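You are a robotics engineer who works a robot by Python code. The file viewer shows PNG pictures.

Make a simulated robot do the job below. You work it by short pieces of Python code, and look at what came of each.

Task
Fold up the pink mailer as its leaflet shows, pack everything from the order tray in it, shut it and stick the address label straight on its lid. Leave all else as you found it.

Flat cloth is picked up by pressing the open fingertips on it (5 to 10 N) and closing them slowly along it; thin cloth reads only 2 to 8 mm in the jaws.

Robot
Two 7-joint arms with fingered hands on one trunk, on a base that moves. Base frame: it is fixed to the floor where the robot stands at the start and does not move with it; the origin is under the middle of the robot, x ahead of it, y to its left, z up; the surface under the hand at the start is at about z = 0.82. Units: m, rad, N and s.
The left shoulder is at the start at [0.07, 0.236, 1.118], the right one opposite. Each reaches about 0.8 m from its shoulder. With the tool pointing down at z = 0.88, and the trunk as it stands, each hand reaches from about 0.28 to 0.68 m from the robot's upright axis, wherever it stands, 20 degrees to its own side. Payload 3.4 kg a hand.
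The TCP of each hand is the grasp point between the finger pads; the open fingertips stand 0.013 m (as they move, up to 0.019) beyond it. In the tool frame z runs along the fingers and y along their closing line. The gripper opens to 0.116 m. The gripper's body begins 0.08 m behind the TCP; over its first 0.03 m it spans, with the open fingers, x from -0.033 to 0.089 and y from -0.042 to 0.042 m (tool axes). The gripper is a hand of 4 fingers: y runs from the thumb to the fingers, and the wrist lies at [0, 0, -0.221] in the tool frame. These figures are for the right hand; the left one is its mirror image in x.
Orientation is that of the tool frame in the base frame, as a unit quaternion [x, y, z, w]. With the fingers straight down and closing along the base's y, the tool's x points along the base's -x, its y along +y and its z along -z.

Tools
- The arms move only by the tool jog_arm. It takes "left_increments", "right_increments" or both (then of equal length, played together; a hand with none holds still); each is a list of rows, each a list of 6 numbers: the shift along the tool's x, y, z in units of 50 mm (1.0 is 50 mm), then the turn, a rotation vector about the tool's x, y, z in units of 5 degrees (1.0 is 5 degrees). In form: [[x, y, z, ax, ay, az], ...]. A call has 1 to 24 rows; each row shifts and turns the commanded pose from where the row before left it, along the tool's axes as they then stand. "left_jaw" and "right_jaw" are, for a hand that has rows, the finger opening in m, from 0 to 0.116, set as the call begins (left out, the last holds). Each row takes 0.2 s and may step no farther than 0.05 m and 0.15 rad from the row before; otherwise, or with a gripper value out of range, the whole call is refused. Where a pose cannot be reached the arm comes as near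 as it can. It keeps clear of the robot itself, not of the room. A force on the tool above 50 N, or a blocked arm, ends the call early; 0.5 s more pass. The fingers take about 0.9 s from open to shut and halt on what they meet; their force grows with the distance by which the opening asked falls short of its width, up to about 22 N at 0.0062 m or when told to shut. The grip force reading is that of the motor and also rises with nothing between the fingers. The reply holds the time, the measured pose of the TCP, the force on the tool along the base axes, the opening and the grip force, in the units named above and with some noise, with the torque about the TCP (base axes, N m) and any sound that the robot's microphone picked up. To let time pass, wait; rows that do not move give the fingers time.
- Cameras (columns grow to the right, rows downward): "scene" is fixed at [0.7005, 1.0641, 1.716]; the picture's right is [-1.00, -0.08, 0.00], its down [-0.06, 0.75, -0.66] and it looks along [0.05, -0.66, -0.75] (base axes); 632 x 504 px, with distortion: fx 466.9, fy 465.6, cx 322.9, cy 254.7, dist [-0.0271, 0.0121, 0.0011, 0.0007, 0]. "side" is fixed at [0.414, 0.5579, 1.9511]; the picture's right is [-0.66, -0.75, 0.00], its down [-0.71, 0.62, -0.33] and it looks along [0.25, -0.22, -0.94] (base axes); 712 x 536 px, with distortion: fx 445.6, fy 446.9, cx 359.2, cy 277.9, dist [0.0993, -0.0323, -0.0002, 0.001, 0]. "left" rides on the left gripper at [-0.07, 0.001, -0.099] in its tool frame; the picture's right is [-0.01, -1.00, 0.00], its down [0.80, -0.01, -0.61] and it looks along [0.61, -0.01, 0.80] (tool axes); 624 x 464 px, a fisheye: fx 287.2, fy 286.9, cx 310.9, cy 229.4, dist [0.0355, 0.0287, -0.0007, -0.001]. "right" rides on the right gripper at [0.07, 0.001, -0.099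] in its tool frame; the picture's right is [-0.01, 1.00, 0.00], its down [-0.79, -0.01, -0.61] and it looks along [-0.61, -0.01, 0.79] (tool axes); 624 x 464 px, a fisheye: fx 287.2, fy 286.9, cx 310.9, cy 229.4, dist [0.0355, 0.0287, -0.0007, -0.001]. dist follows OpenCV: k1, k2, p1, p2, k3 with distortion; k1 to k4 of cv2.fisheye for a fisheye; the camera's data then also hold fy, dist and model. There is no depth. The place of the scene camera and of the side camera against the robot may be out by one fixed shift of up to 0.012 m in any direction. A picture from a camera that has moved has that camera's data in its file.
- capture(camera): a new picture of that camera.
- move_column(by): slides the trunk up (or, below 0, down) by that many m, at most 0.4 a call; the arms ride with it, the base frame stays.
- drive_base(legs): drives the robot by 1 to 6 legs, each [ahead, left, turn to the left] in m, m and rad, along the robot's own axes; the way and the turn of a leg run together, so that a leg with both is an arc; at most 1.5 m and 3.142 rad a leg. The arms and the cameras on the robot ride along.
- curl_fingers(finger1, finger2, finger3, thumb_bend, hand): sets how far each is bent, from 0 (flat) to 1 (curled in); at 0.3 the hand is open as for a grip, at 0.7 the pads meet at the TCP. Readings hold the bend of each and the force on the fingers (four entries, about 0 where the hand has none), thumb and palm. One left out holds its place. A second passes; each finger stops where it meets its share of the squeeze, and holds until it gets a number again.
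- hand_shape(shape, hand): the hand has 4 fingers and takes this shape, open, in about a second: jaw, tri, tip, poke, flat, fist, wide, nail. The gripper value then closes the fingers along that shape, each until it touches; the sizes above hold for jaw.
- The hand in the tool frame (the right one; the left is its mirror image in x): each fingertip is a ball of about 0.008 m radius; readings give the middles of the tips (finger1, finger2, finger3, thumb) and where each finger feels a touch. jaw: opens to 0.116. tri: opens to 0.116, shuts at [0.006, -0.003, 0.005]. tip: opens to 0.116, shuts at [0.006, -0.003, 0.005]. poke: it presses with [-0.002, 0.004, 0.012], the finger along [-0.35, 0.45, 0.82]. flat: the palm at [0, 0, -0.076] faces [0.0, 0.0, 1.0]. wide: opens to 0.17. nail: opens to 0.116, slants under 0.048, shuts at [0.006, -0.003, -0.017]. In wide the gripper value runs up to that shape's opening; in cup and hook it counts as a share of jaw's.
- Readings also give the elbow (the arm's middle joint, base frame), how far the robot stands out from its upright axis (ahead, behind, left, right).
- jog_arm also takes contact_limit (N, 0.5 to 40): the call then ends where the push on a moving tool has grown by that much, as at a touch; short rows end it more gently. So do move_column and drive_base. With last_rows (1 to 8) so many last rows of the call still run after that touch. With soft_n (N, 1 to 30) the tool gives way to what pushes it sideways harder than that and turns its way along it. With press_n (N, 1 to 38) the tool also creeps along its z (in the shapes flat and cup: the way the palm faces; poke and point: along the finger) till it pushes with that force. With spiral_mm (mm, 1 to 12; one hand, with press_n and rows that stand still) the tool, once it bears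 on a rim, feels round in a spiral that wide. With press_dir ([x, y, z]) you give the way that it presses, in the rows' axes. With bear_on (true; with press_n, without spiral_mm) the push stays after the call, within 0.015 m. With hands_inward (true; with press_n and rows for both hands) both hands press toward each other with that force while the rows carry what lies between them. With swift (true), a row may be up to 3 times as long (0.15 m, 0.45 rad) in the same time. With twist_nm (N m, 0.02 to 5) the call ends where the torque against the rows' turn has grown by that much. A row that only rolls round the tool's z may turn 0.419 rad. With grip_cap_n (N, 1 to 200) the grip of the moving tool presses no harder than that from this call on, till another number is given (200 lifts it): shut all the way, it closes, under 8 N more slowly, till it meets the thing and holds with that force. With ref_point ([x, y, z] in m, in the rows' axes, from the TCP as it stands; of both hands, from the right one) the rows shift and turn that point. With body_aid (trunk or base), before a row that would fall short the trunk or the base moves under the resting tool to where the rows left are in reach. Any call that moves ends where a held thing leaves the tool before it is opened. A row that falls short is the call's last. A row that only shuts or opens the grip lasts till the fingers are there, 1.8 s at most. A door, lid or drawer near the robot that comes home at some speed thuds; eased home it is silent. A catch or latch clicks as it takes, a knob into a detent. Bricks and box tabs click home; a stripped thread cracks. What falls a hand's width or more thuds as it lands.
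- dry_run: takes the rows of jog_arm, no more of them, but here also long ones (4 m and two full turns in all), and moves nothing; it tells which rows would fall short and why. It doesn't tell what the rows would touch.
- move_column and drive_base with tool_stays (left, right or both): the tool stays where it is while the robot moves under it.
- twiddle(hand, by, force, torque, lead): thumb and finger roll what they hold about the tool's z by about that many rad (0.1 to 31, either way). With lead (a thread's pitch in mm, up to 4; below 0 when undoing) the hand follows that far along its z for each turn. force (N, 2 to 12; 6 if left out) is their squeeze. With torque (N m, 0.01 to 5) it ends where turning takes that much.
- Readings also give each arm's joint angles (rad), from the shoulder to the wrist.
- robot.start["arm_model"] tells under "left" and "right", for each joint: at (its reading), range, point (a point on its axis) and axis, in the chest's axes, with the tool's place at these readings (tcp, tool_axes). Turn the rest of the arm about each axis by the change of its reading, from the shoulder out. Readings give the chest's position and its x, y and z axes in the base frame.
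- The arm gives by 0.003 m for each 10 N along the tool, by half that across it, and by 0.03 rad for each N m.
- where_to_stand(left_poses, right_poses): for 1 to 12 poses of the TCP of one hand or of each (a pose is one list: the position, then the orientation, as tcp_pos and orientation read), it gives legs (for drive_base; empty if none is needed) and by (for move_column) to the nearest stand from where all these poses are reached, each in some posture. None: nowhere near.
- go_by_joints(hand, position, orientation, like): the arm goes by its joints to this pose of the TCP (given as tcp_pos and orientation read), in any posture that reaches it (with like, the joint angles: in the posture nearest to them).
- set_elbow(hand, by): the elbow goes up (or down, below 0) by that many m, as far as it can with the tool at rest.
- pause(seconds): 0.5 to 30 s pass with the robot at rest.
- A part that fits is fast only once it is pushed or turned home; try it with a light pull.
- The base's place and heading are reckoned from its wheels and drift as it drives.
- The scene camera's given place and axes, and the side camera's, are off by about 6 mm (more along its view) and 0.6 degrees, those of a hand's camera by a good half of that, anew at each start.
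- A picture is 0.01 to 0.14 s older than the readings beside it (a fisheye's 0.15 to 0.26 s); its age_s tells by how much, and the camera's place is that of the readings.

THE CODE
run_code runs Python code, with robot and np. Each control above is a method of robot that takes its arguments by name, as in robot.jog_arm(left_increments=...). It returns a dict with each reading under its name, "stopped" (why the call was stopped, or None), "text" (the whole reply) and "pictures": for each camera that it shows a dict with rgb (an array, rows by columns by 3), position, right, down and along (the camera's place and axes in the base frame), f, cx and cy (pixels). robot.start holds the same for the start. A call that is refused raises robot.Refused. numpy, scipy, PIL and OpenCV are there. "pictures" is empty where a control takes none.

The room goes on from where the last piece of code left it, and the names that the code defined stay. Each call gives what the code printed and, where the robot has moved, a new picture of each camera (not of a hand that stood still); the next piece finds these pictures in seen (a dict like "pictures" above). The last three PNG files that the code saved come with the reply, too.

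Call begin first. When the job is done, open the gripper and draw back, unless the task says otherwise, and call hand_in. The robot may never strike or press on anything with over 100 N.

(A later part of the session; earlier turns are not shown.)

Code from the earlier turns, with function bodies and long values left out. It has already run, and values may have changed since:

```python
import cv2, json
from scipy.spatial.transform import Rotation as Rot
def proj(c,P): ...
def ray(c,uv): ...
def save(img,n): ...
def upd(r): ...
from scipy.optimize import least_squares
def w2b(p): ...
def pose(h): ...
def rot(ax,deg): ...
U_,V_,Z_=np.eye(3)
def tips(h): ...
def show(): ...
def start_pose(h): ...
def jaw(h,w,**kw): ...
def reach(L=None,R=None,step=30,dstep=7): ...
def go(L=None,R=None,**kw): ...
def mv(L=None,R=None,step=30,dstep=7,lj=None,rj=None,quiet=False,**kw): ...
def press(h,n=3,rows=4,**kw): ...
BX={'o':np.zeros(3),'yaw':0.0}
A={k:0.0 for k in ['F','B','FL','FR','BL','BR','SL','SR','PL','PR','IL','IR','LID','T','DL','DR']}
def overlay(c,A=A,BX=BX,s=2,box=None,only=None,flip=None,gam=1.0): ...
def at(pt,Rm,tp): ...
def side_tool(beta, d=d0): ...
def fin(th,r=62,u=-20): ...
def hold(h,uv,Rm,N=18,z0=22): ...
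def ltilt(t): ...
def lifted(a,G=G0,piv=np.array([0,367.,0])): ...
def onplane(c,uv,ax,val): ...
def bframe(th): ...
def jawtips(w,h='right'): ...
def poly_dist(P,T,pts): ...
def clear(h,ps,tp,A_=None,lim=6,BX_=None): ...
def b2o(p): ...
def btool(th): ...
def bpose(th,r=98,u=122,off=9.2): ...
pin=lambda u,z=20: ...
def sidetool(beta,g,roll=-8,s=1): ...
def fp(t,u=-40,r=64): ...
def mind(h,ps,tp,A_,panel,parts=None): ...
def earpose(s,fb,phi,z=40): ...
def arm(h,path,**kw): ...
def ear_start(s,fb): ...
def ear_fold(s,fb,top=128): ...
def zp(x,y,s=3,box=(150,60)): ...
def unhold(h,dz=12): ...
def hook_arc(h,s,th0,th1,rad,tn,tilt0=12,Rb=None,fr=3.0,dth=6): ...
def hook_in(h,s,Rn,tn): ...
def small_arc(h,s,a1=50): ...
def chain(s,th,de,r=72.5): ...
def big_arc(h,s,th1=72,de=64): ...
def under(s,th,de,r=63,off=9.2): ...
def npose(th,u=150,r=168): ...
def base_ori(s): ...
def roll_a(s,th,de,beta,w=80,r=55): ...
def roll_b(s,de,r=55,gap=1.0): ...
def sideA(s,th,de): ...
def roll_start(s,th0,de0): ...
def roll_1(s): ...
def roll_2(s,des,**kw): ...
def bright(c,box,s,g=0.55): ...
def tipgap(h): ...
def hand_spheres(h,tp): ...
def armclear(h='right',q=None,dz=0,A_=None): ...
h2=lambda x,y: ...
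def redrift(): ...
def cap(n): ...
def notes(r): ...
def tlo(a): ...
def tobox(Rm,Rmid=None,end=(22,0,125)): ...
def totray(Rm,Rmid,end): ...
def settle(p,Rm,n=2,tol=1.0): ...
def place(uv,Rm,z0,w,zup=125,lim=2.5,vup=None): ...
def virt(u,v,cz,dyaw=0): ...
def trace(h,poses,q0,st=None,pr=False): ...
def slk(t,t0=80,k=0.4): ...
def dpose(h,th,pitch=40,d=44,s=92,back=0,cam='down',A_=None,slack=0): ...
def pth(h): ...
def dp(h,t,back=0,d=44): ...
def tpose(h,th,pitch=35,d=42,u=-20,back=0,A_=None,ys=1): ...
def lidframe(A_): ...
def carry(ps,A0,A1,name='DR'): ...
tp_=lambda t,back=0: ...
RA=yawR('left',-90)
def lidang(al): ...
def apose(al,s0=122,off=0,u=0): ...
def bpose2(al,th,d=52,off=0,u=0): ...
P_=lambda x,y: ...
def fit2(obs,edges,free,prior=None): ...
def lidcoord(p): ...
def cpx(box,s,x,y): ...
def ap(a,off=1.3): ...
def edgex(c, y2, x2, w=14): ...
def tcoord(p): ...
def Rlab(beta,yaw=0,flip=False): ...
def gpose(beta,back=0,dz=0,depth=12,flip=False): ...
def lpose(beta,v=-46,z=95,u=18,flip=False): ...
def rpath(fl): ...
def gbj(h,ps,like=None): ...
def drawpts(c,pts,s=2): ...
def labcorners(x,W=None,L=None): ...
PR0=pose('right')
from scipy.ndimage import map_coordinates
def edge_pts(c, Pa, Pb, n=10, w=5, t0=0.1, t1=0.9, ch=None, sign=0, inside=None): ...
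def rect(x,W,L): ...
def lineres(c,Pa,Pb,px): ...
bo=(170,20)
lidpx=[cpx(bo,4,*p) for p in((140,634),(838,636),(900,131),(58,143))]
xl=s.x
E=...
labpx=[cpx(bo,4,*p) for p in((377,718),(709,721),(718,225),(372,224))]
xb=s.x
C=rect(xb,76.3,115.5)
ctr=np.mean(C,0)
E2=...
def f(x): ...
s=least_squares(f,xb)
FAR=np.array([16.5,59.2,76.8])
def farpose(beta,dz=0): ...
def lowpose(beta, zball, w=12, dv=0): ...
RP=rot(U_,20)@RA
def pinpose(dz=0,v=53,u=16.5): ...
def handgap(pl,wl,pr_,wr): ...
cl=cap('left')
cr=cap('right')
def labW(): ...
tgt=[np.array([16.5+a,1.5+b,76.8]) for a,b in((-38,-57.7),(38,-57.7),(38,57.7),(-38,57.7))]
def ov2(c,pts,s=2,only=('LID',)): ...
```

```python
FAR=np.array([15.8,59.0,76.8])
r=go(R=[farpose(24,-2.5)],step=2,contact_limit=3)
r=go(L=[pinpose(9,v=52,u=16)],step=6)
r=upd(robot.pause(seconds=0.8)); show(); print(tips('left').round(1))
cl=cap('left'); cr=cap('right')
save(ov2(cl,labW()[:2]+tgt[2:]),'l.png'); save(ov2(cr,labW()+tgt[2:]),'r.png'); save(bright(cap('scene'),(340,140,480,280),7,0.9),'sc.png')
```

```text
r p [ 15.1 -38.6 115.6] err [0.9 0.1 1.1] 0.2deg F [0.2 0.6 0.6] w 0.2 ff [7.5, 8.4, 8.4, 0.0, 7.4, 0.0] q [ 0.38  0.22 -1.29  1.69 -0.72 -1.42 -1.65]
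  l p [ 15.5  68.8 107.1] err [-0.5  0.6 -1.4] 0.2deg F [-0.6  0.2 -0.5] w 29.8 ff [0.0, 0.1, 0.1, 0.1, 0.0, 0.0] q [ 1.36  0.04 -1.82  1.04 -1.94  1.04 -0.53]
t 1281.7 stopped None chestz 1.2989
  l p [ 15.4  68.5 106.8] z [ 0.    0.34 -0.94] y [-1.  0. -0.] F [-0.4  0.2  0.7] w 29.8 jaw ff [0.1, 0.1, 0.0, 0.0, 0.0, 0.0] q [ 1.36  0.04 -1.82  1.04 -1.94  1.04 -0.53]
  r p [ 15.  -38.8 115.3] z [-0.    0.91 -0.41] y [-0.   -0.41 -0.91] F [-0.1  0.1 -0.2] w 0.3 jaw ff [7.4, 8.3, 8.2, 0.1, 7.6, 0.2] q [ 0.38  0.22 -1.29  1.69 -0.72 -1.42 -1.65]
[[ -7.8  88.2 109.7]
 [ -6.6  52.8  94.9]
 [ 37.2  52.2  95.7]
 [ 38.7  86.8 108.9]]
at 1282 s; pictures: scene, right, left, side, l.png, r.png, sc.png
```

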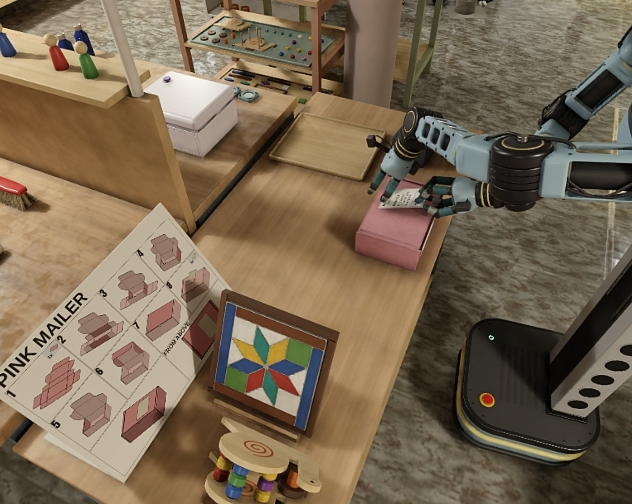

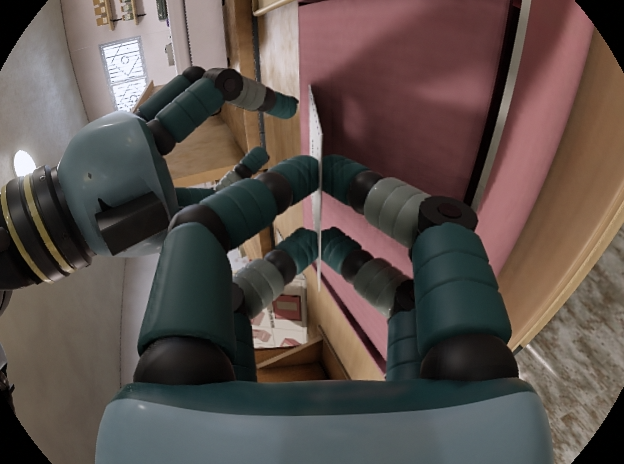

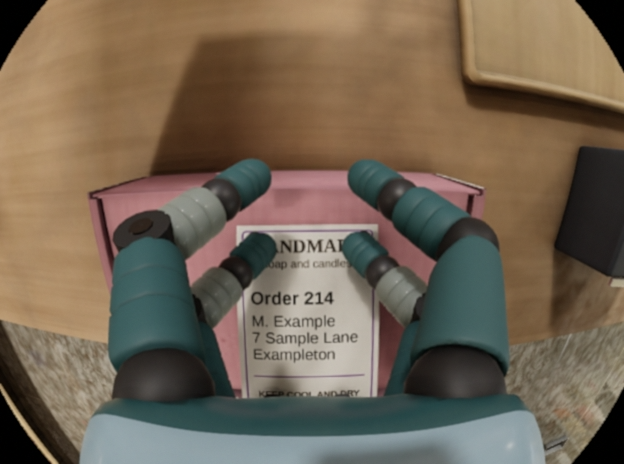

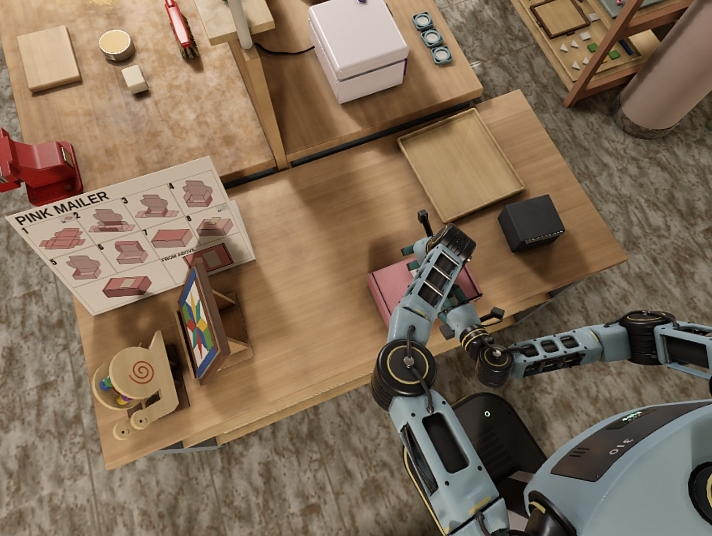

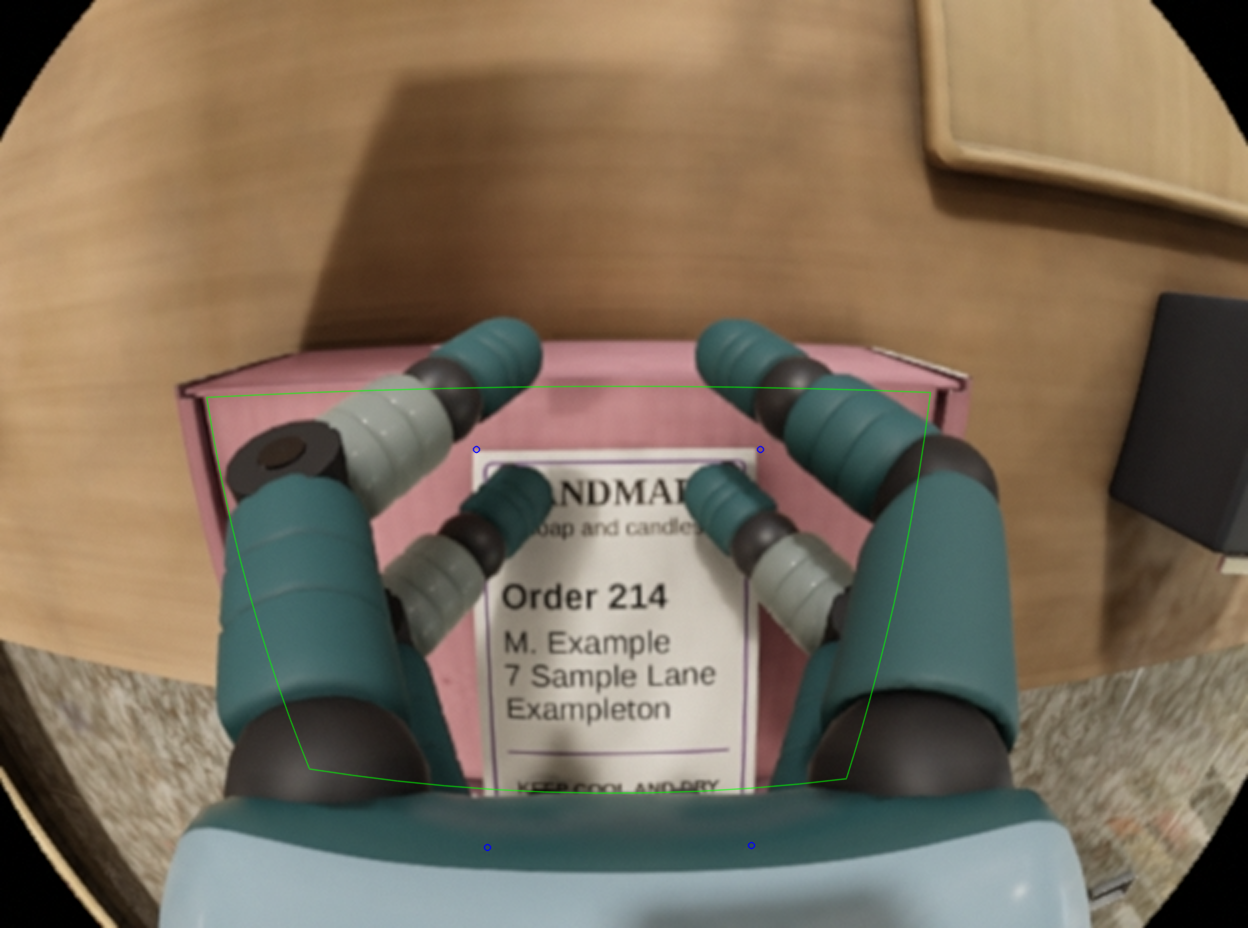

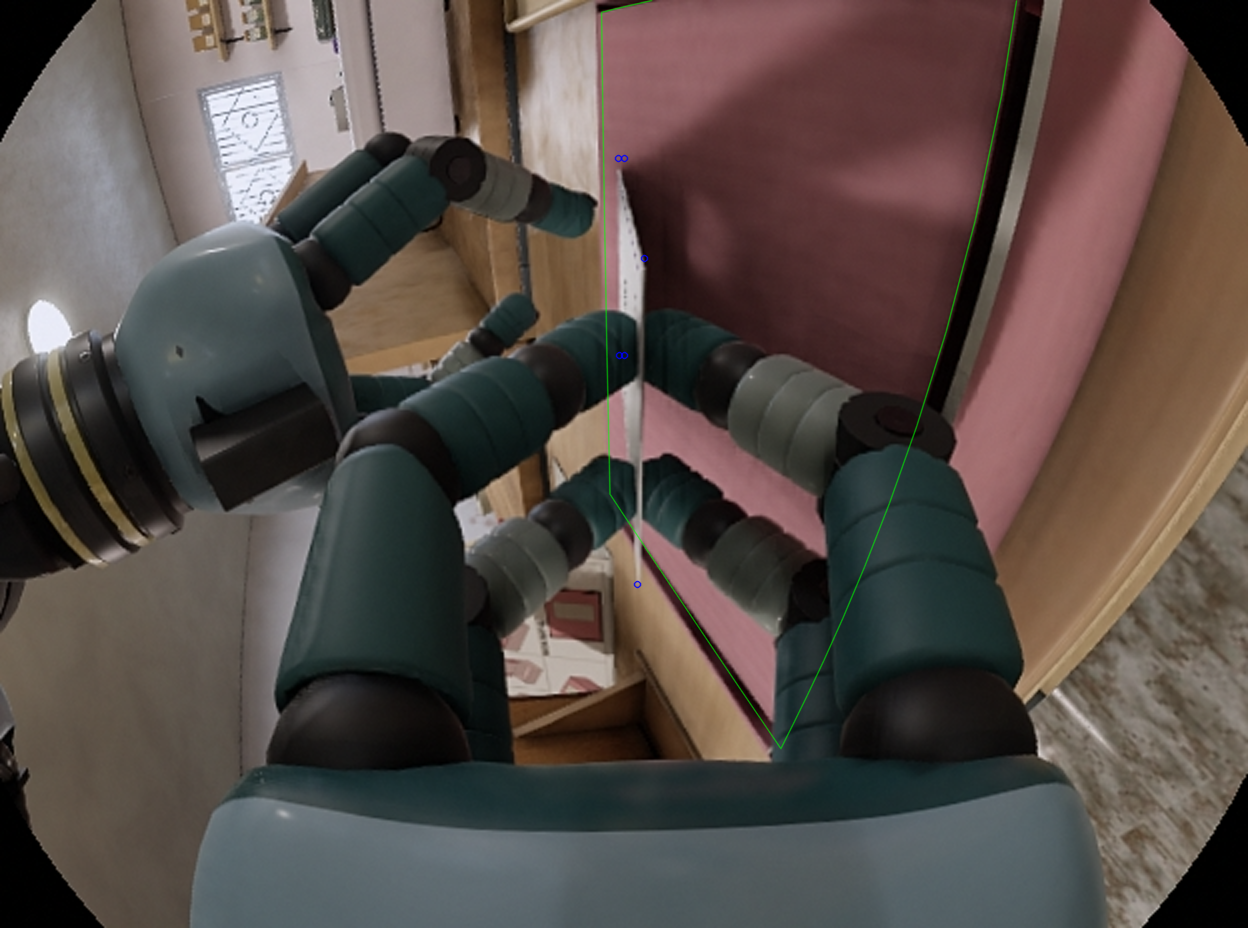

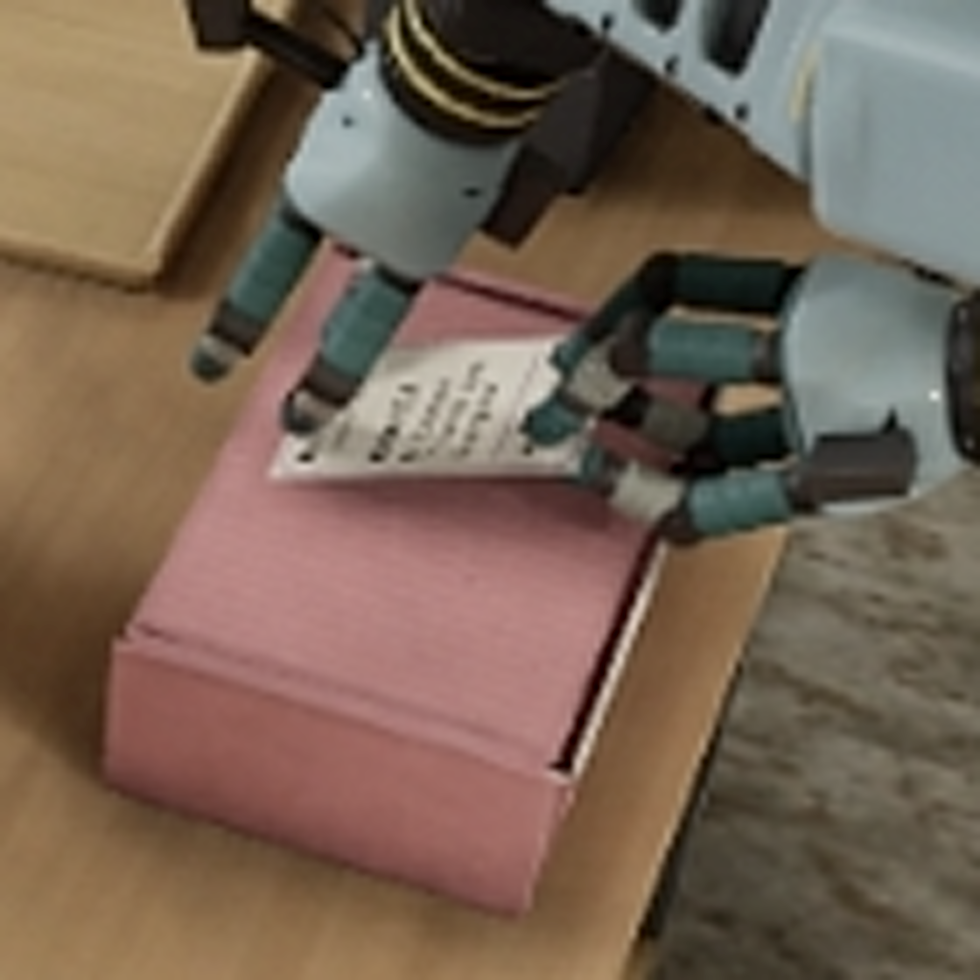

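```python
r=mv(L=[pinpose(3.5,v=52.5,u=16)],step=2,contact_limit=2)
r=press('left',3,8,bear_on=True,press_dir=[float(x) for x in RP.T@-Z_])
r=upd(robot.pause(seconds=0.8)); show(); print(tips('left').round(1))
cl=cap('left'); cr=cap('right')
save(ov2(cl,tgt[2:]),'l.png'); save(ov2(cr,tgt[2:]),'r.png')
```

```text
l p [ 16.8  68.1 104. ] err [ 0.8 -0.5  1. ] 0.5deg F [-0.4 -0.3  0.1] w 29.8 ff [0.0, 0.0, 0.1, 0.1, 0.0, 0.1] q [ 1.36  0.03 -1.82  1.02 -1.95  1.04 -0.52]
  press>> [] [18.7 69.2 99.8] [1.  0.9 2.1] [0.1, 0.0, 2.6, 0.1, 0.1, 0.0]
t 1285.5 stopped None chestz 1.299
  l p [18.4 69.1 99.8] z [-0.01  0.35 -0.94] y [-1.   -0.    0.01] F [1.2 1.5 1.9] w 30.3 jaw ff [0.0, 0.0, 2.7, 0.0, 0.0, 0.0] q [ 1.35  0.03 -1.83  1.01 -1.96  1.04 -0.53]
  r p [ 14.9 -39.  115.3] z [-0.    0.91 -0.41] y [-0.   -0.41 -0.91] F [-0.5 -0.5 -0.6] w 0.3 jaw ff [7.3, 8.5, 8.0, 0.0, 7.8, 0.0] q [ 0.38  0.22 -1.29  1.69 -0.72 -1.42 -1.65]
[[ -5.   88.6 103. ]
 [ -3.6  53.2  88. ]
 [ 40.2  52.9  88.5]
 [ 41.5  87.6 101.8]]
at 1286 s; pictures: scene, left, side, l.png, r.png
```

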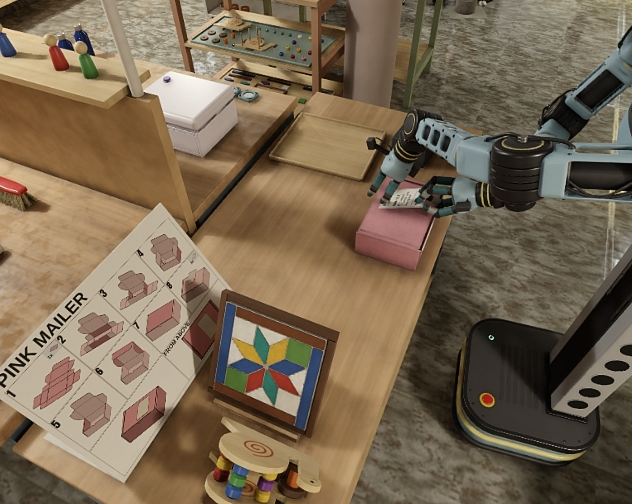

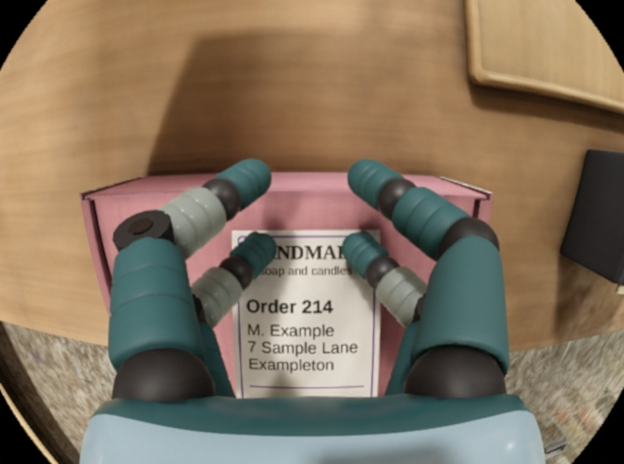

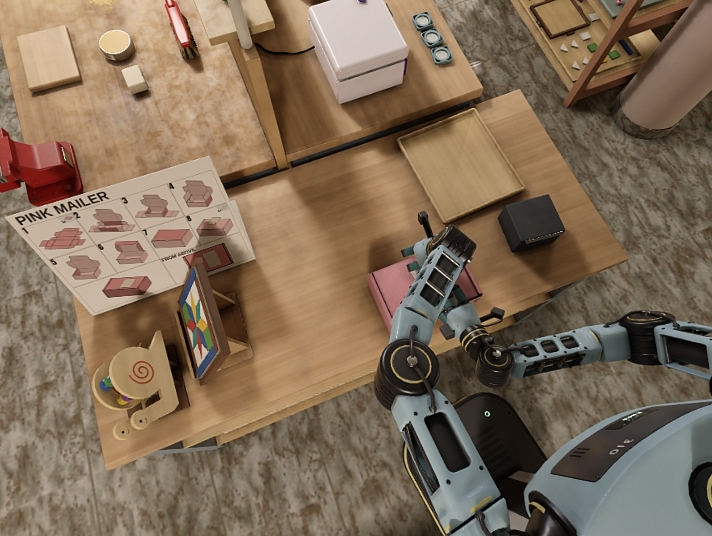

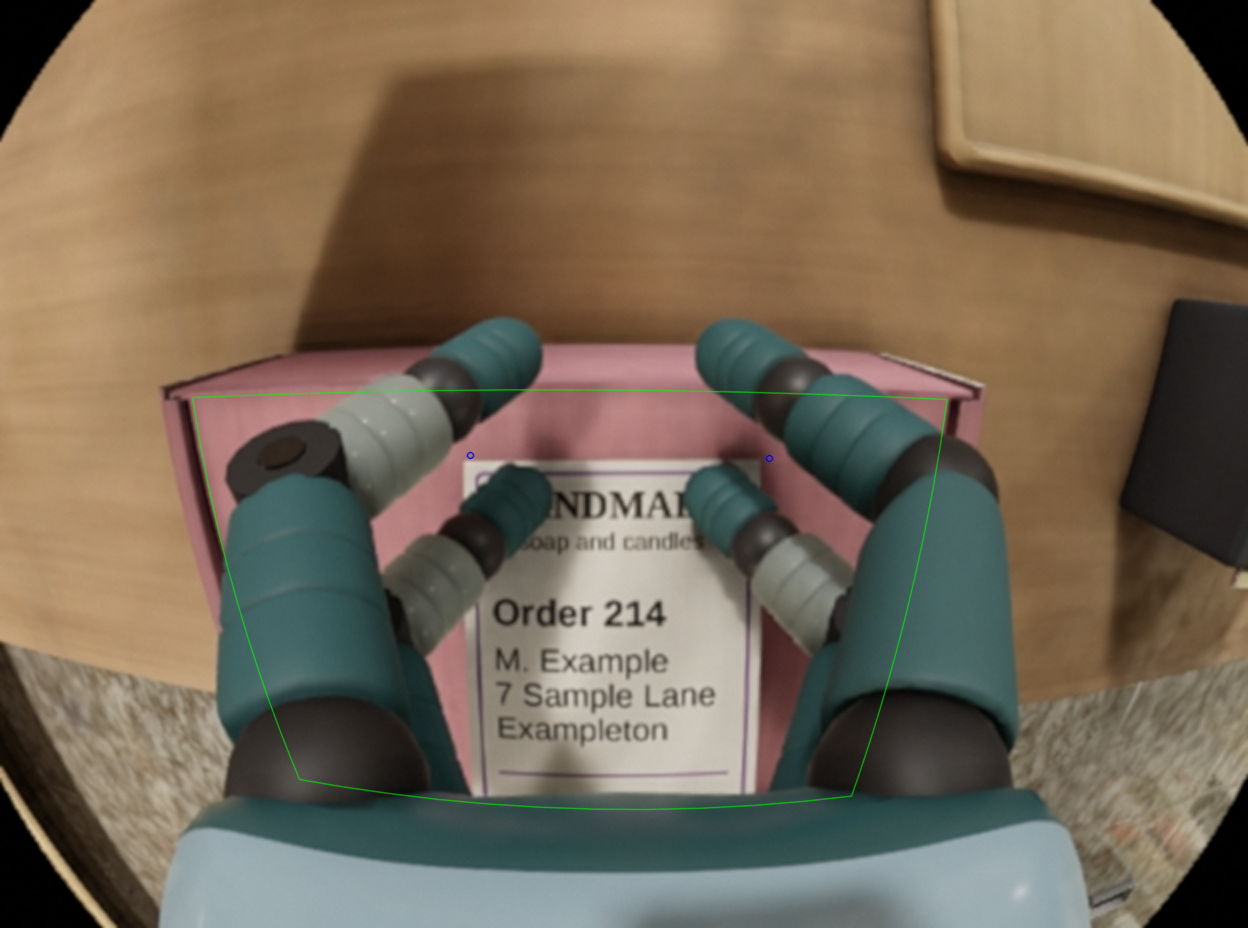

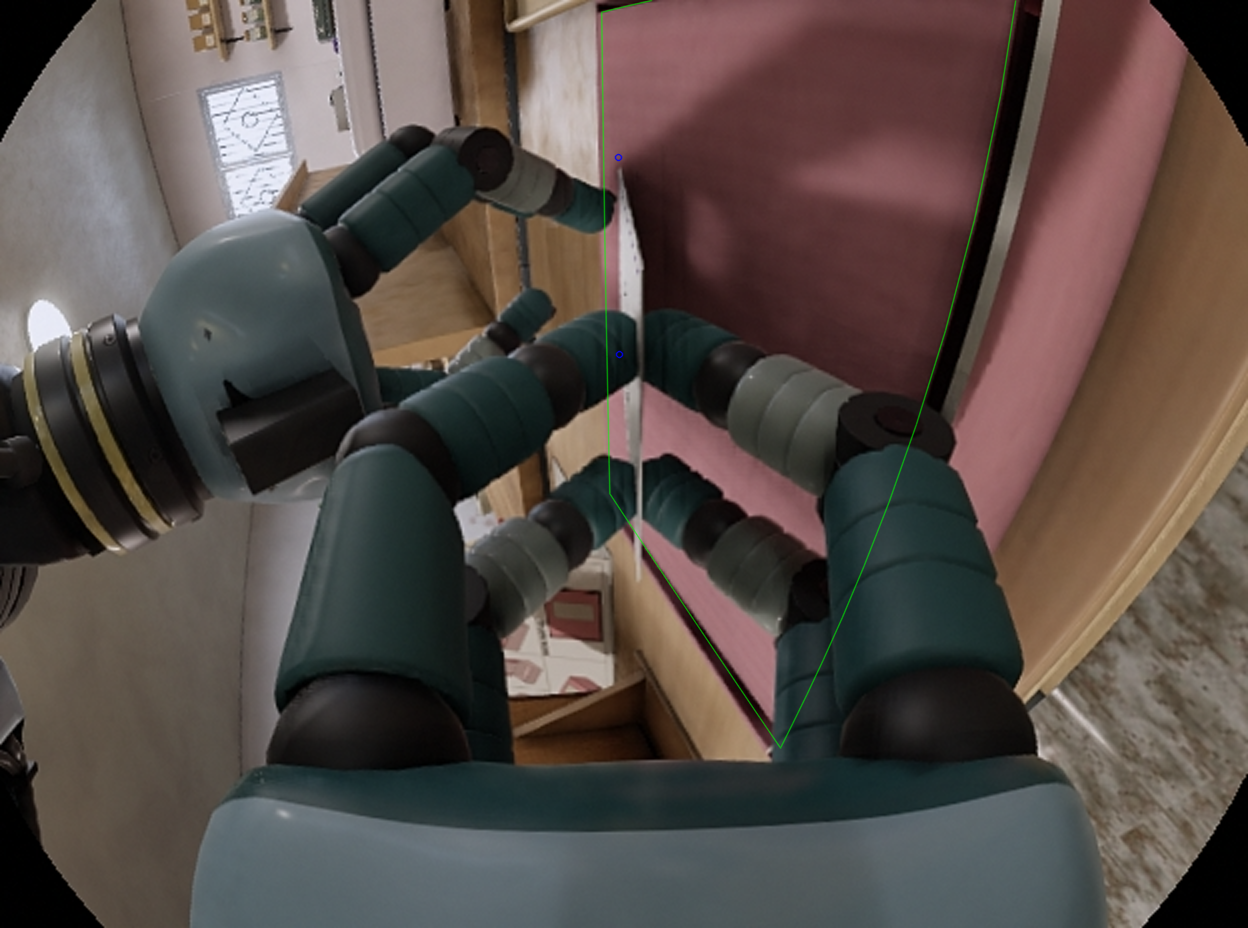

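```python
r=press('left',5,8,bear_on=True,press_dir=[float(x) for x in RP.T@-Z_])
r=jaw('right',10)
r=upd(robot.pause(seconds=0.8)); show(); print(tips('right').round(1))
cl=cap('left'); cr=cap('right')
save(ov2(cl,tgt[2:]),'l.png'); save(ov2(cr,tgt[2:]),'r.png')
```

```text
press>> [] [18.2 69.1 99.6] [0.4 1.2 6. ] [0.0, 0.1, 5.0, 0.1, 0.0, 0.0]
t 1289.1 stopped None chestz 1.2995
  l p [16.2 69.  98.9] z [-0.01  0.35 -0.94] y [-1.   -0.01  0.01] F [0.4 0.9 4. ] w 30.7 jaw ff [0.0, 1.0, 3.4, 0.1, 0.0, 0.0] q [ 1.35  0.03 -1.83  1.01 -1.96  1.04 -0.53]
  r p [ 15.  -38.9 115.4] z [-0.    0.91 -0.41] y [-0.   -0.41 -0.91] F [ 0.2 -0.3 -0.6] w 7.9 jaw ff [0.1, 0.0, 0.0, 0.1, 0.0, 0.1] q [ 0.38  0.22 -1.29  1.69 -0.72 -1.42 -1.65]
[[ 34.3 -39.8 104.6]
 [ -3.6 -39.6 103.6]
 [ -3.8 -31.7 122.7]
 [ 33.9 -30.6 122.6]]
at 1289 s; pictures: scene, right, side, l.png, r.png
```

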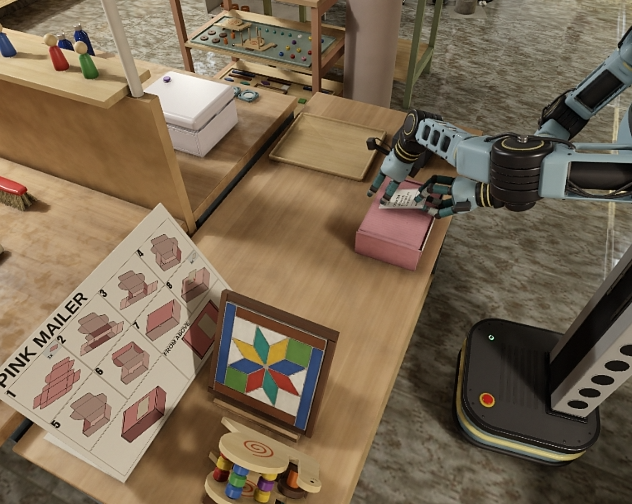

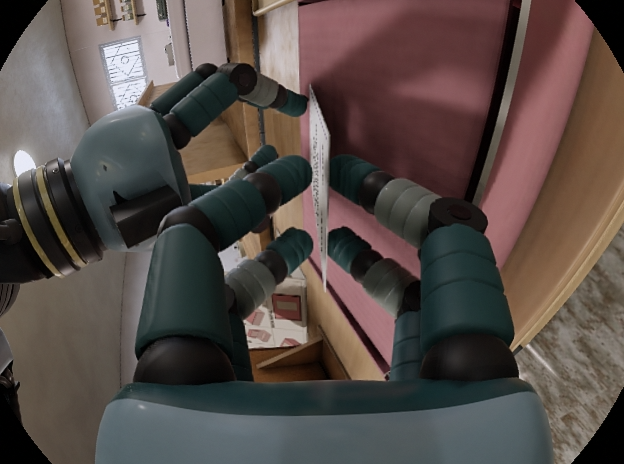

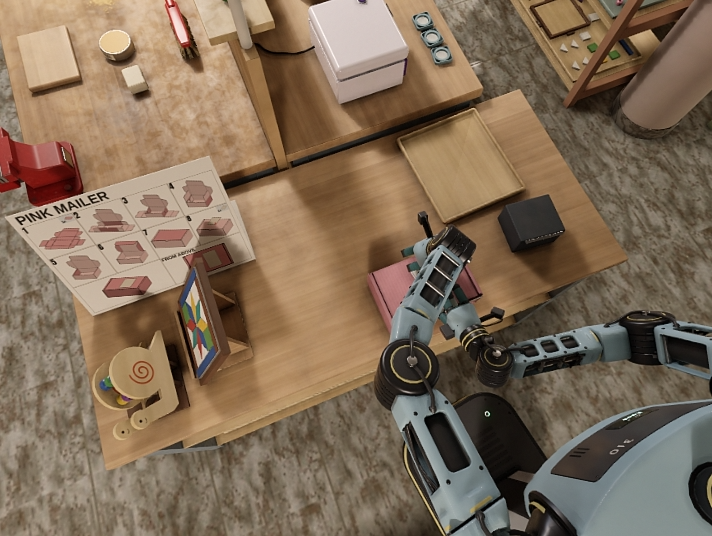

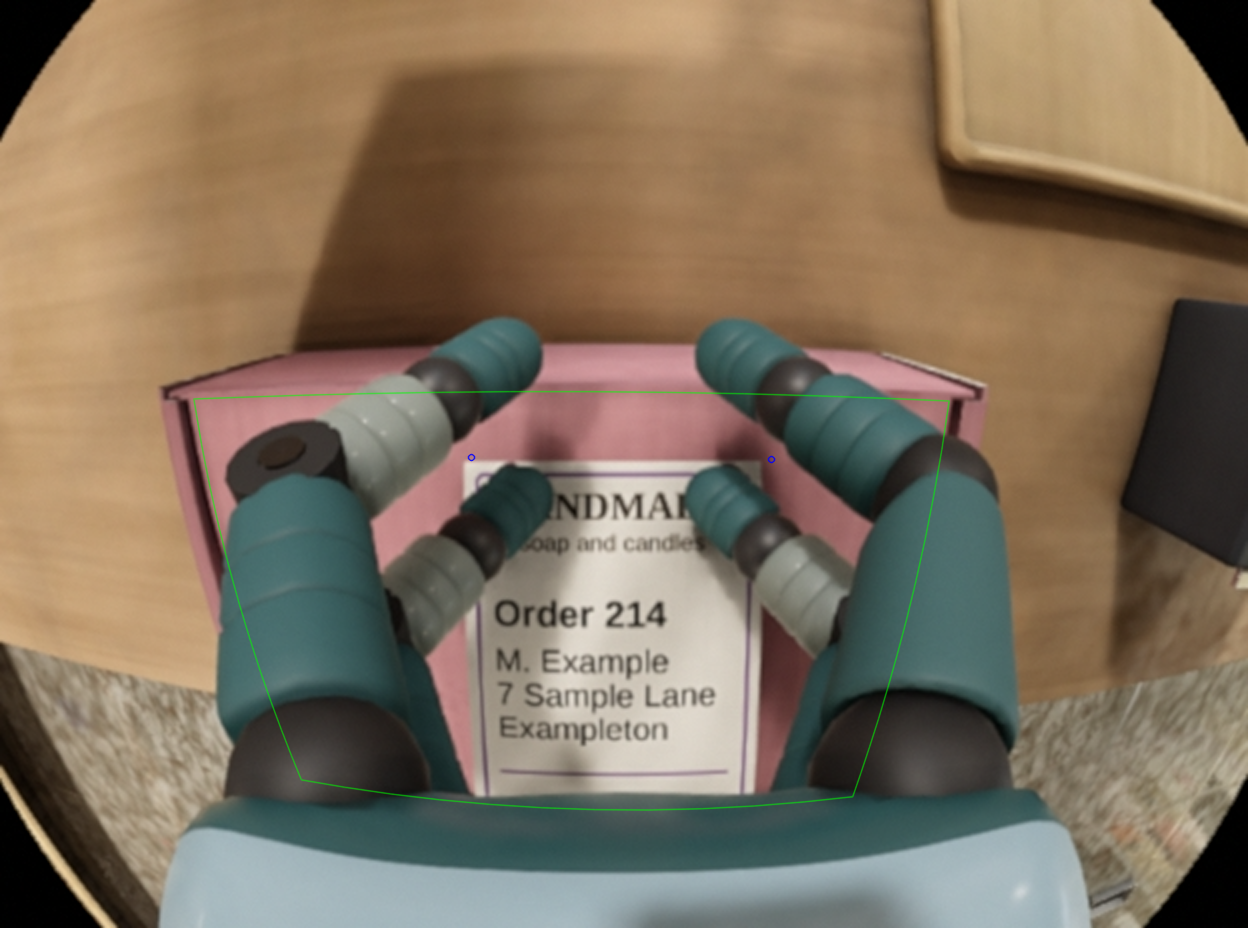

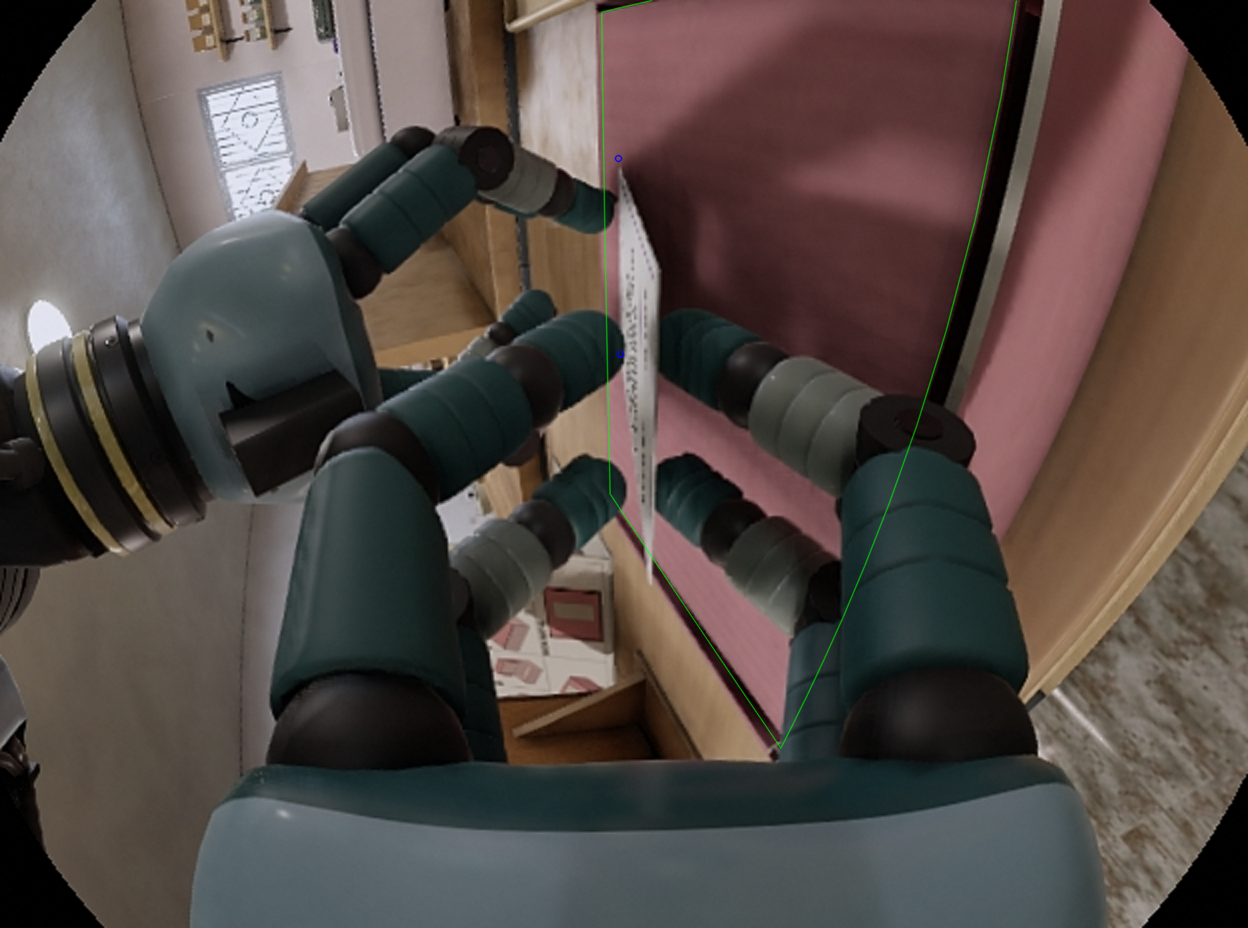

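```python
FAR=np.array([16.3,59.0,76.8])
path=[lowpose(b,z,w=12,dv=-1.8) for b,z in((27,102),(31,98.5),(35,95),(39,92),(43,89.5))]
for ps in path: print(clear('right',ps,jawtips(14),lim=6))
r=go(R=path,step=1.5,dstep=1.2,rj=15,contact_limit=4)
r=upd(robot.pause(seconds=0.8)); show(); print(tips('right').round(1))
cl=cap('left'); cr=cap('right')
save(ov2(cl,tgt[2:]),'l.png'); save(ov2(cr,tgt),'r.png')
```

```text
{}
{}
{}
{}
{'f1tip-LID': 4, 'f1dist-LID': 5, 'f2tip-LID': 4, 'f2dist-LID': 5}
  r p [ 14.8 -37.4 101.8] err [ 0.1 -0.4 -1.3] 0.3deg F [-0.1 -0.3 -0.2] w 15.5 ff [0.2, 0.1, 0.2, 0.0, 0.0, 0.1] q [ 0.4   0.19 -1.13  1.74 -0.33 -1.48 -1.88]
t 1294.4 stopped None chestz 1.2994
  l p [16.2 68.3 97. ] z [-0.01  0.34 -0.94] y [-1. -0.  0.] F [-0.6  0.3  3.7] w 30.4 jaw ff [0.1, 0.8, 3.0, 0.0, 0.1, 0.0] q [ 1.34  0.02 -1.82  1.   -1.95  1.03 -0.53]
  r p [ 14.9 -37.4 101.8] z [ 0.    0.73 -0.69] y [ 0.   -0.69 -0.73] F [-0.3  0.3 -0.3] w 15.5 jaw ff [0.0, 0.1, 0.1, 0.1, 0.1, 0.1] q [ 0.4   0.19 -1.13  1.74 -0.33 -1.48 -1.88]
[[ 33.9 -45.   88.3]
 [ -4.1 -44.4  88.7]
 [ -3.5 -23.2 108.9]
 [ 34.2 -23.8 110.4]]
at 1294 s; pictures: scene, right, side, l.png, r.png
```

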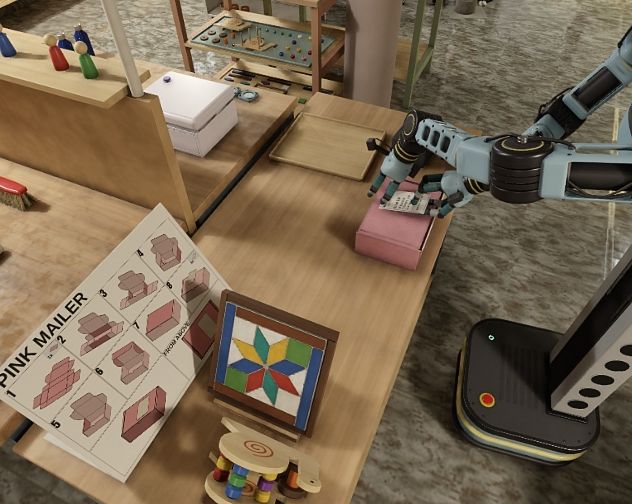

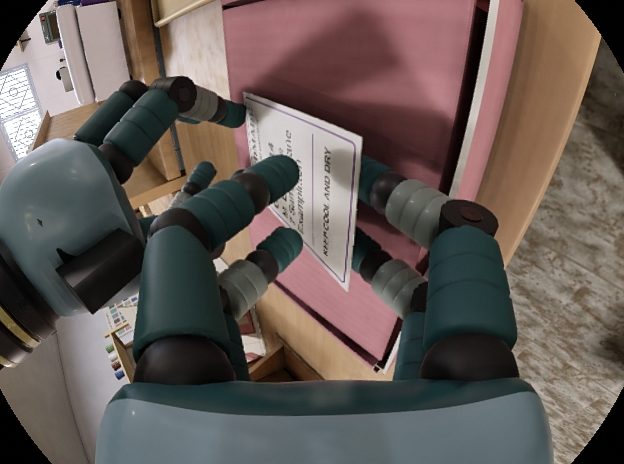

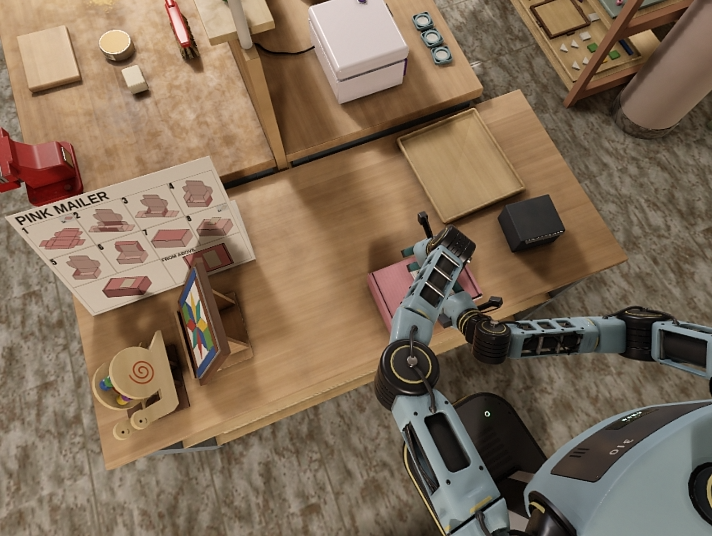

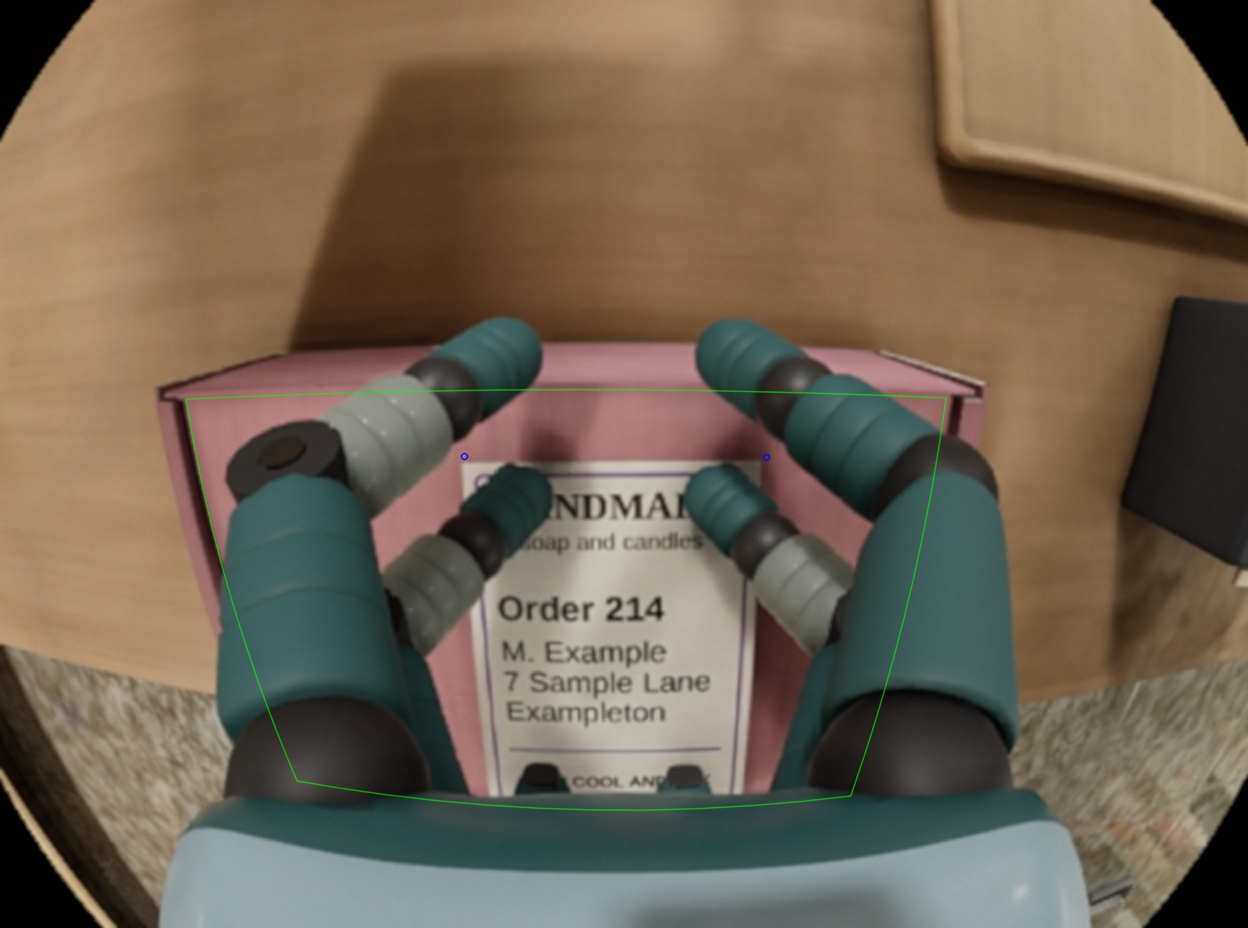

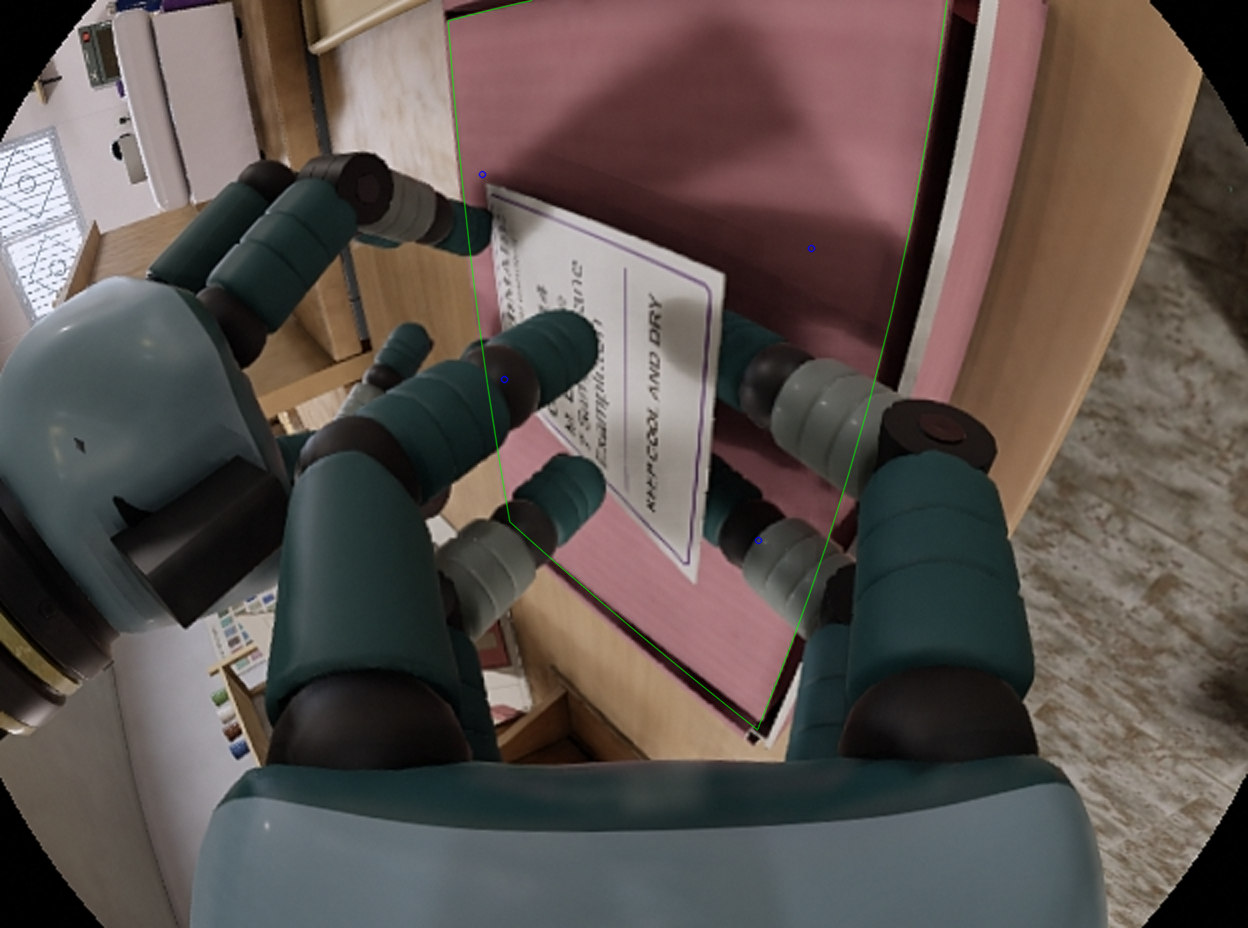

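```python
p0,R0=start_pose('right')
r=go(R=[(p0+[0,-12,0],R0),(p0+[0,-24,1],R0)],step=1.2,contact_limit=4)
r=go(R=[(p0+[0,-40,8],R0)],step=4,contact_limit=4)
r=upd(robot.pause(seconds=0.8)); show()
cl=cap('left'); cr=cap('right')
save(ov2(cl,tgt),'l.png'); save(ov2(cr,tgt),'r.png')
```

```text
r p [ 15.3 -61.6 104.2] err [ 0.4 -0.2  1.4] 0.2deg F [-0.2  0.8  0.1] w 15.5 ff [0.1, 0.1, 0.0, 0.1, 0.0, 0.0] q [ 0.37  0.2  -1.16  1.8  -0.37 -1.53 -1.86]
  r p [ 14.9 -78.6 108.9] err [ 0.  -1.2 -0.9] 0.3deg F [-0.5 -0.3 -0.8] w 15.5 ff [0.1, 0.1, 0.1, 0.0, 0.0, 0.1] q [ 0.35  0.2  -1.19  1.84 -0.39 -1.57 -1.86]
t 1301.5 stopped None chestz 1.2995
  l p [18.5 68.9 95.8] z [-0.    0.34 -0.94] y [-1. -0.  0.] F [ 0.6 -0.6  4.7] w 30.2 jaw ff [0.0, 0.3, 4.0, 0.0, 0.0, 0.0] q [ 1.34  0.02 -1.82  1.   -1.95  1.03 -0.54]
  r p [ 14.9 -78.5 108.9] z [-0.    0.73 -0.69] y [ 0.   -0.69 -0.73] F [-0.3  1.3  0. ] w 15.5 jaw ff [0.0, 0.1, 0.0, 0.1, 0.0, 0.1] q [ 0.35  0.2  -1.19  1.84 -0.39 -1.57 -1.86]
at 1301 s; pictures: scene, right, side, l.png, r.png
```

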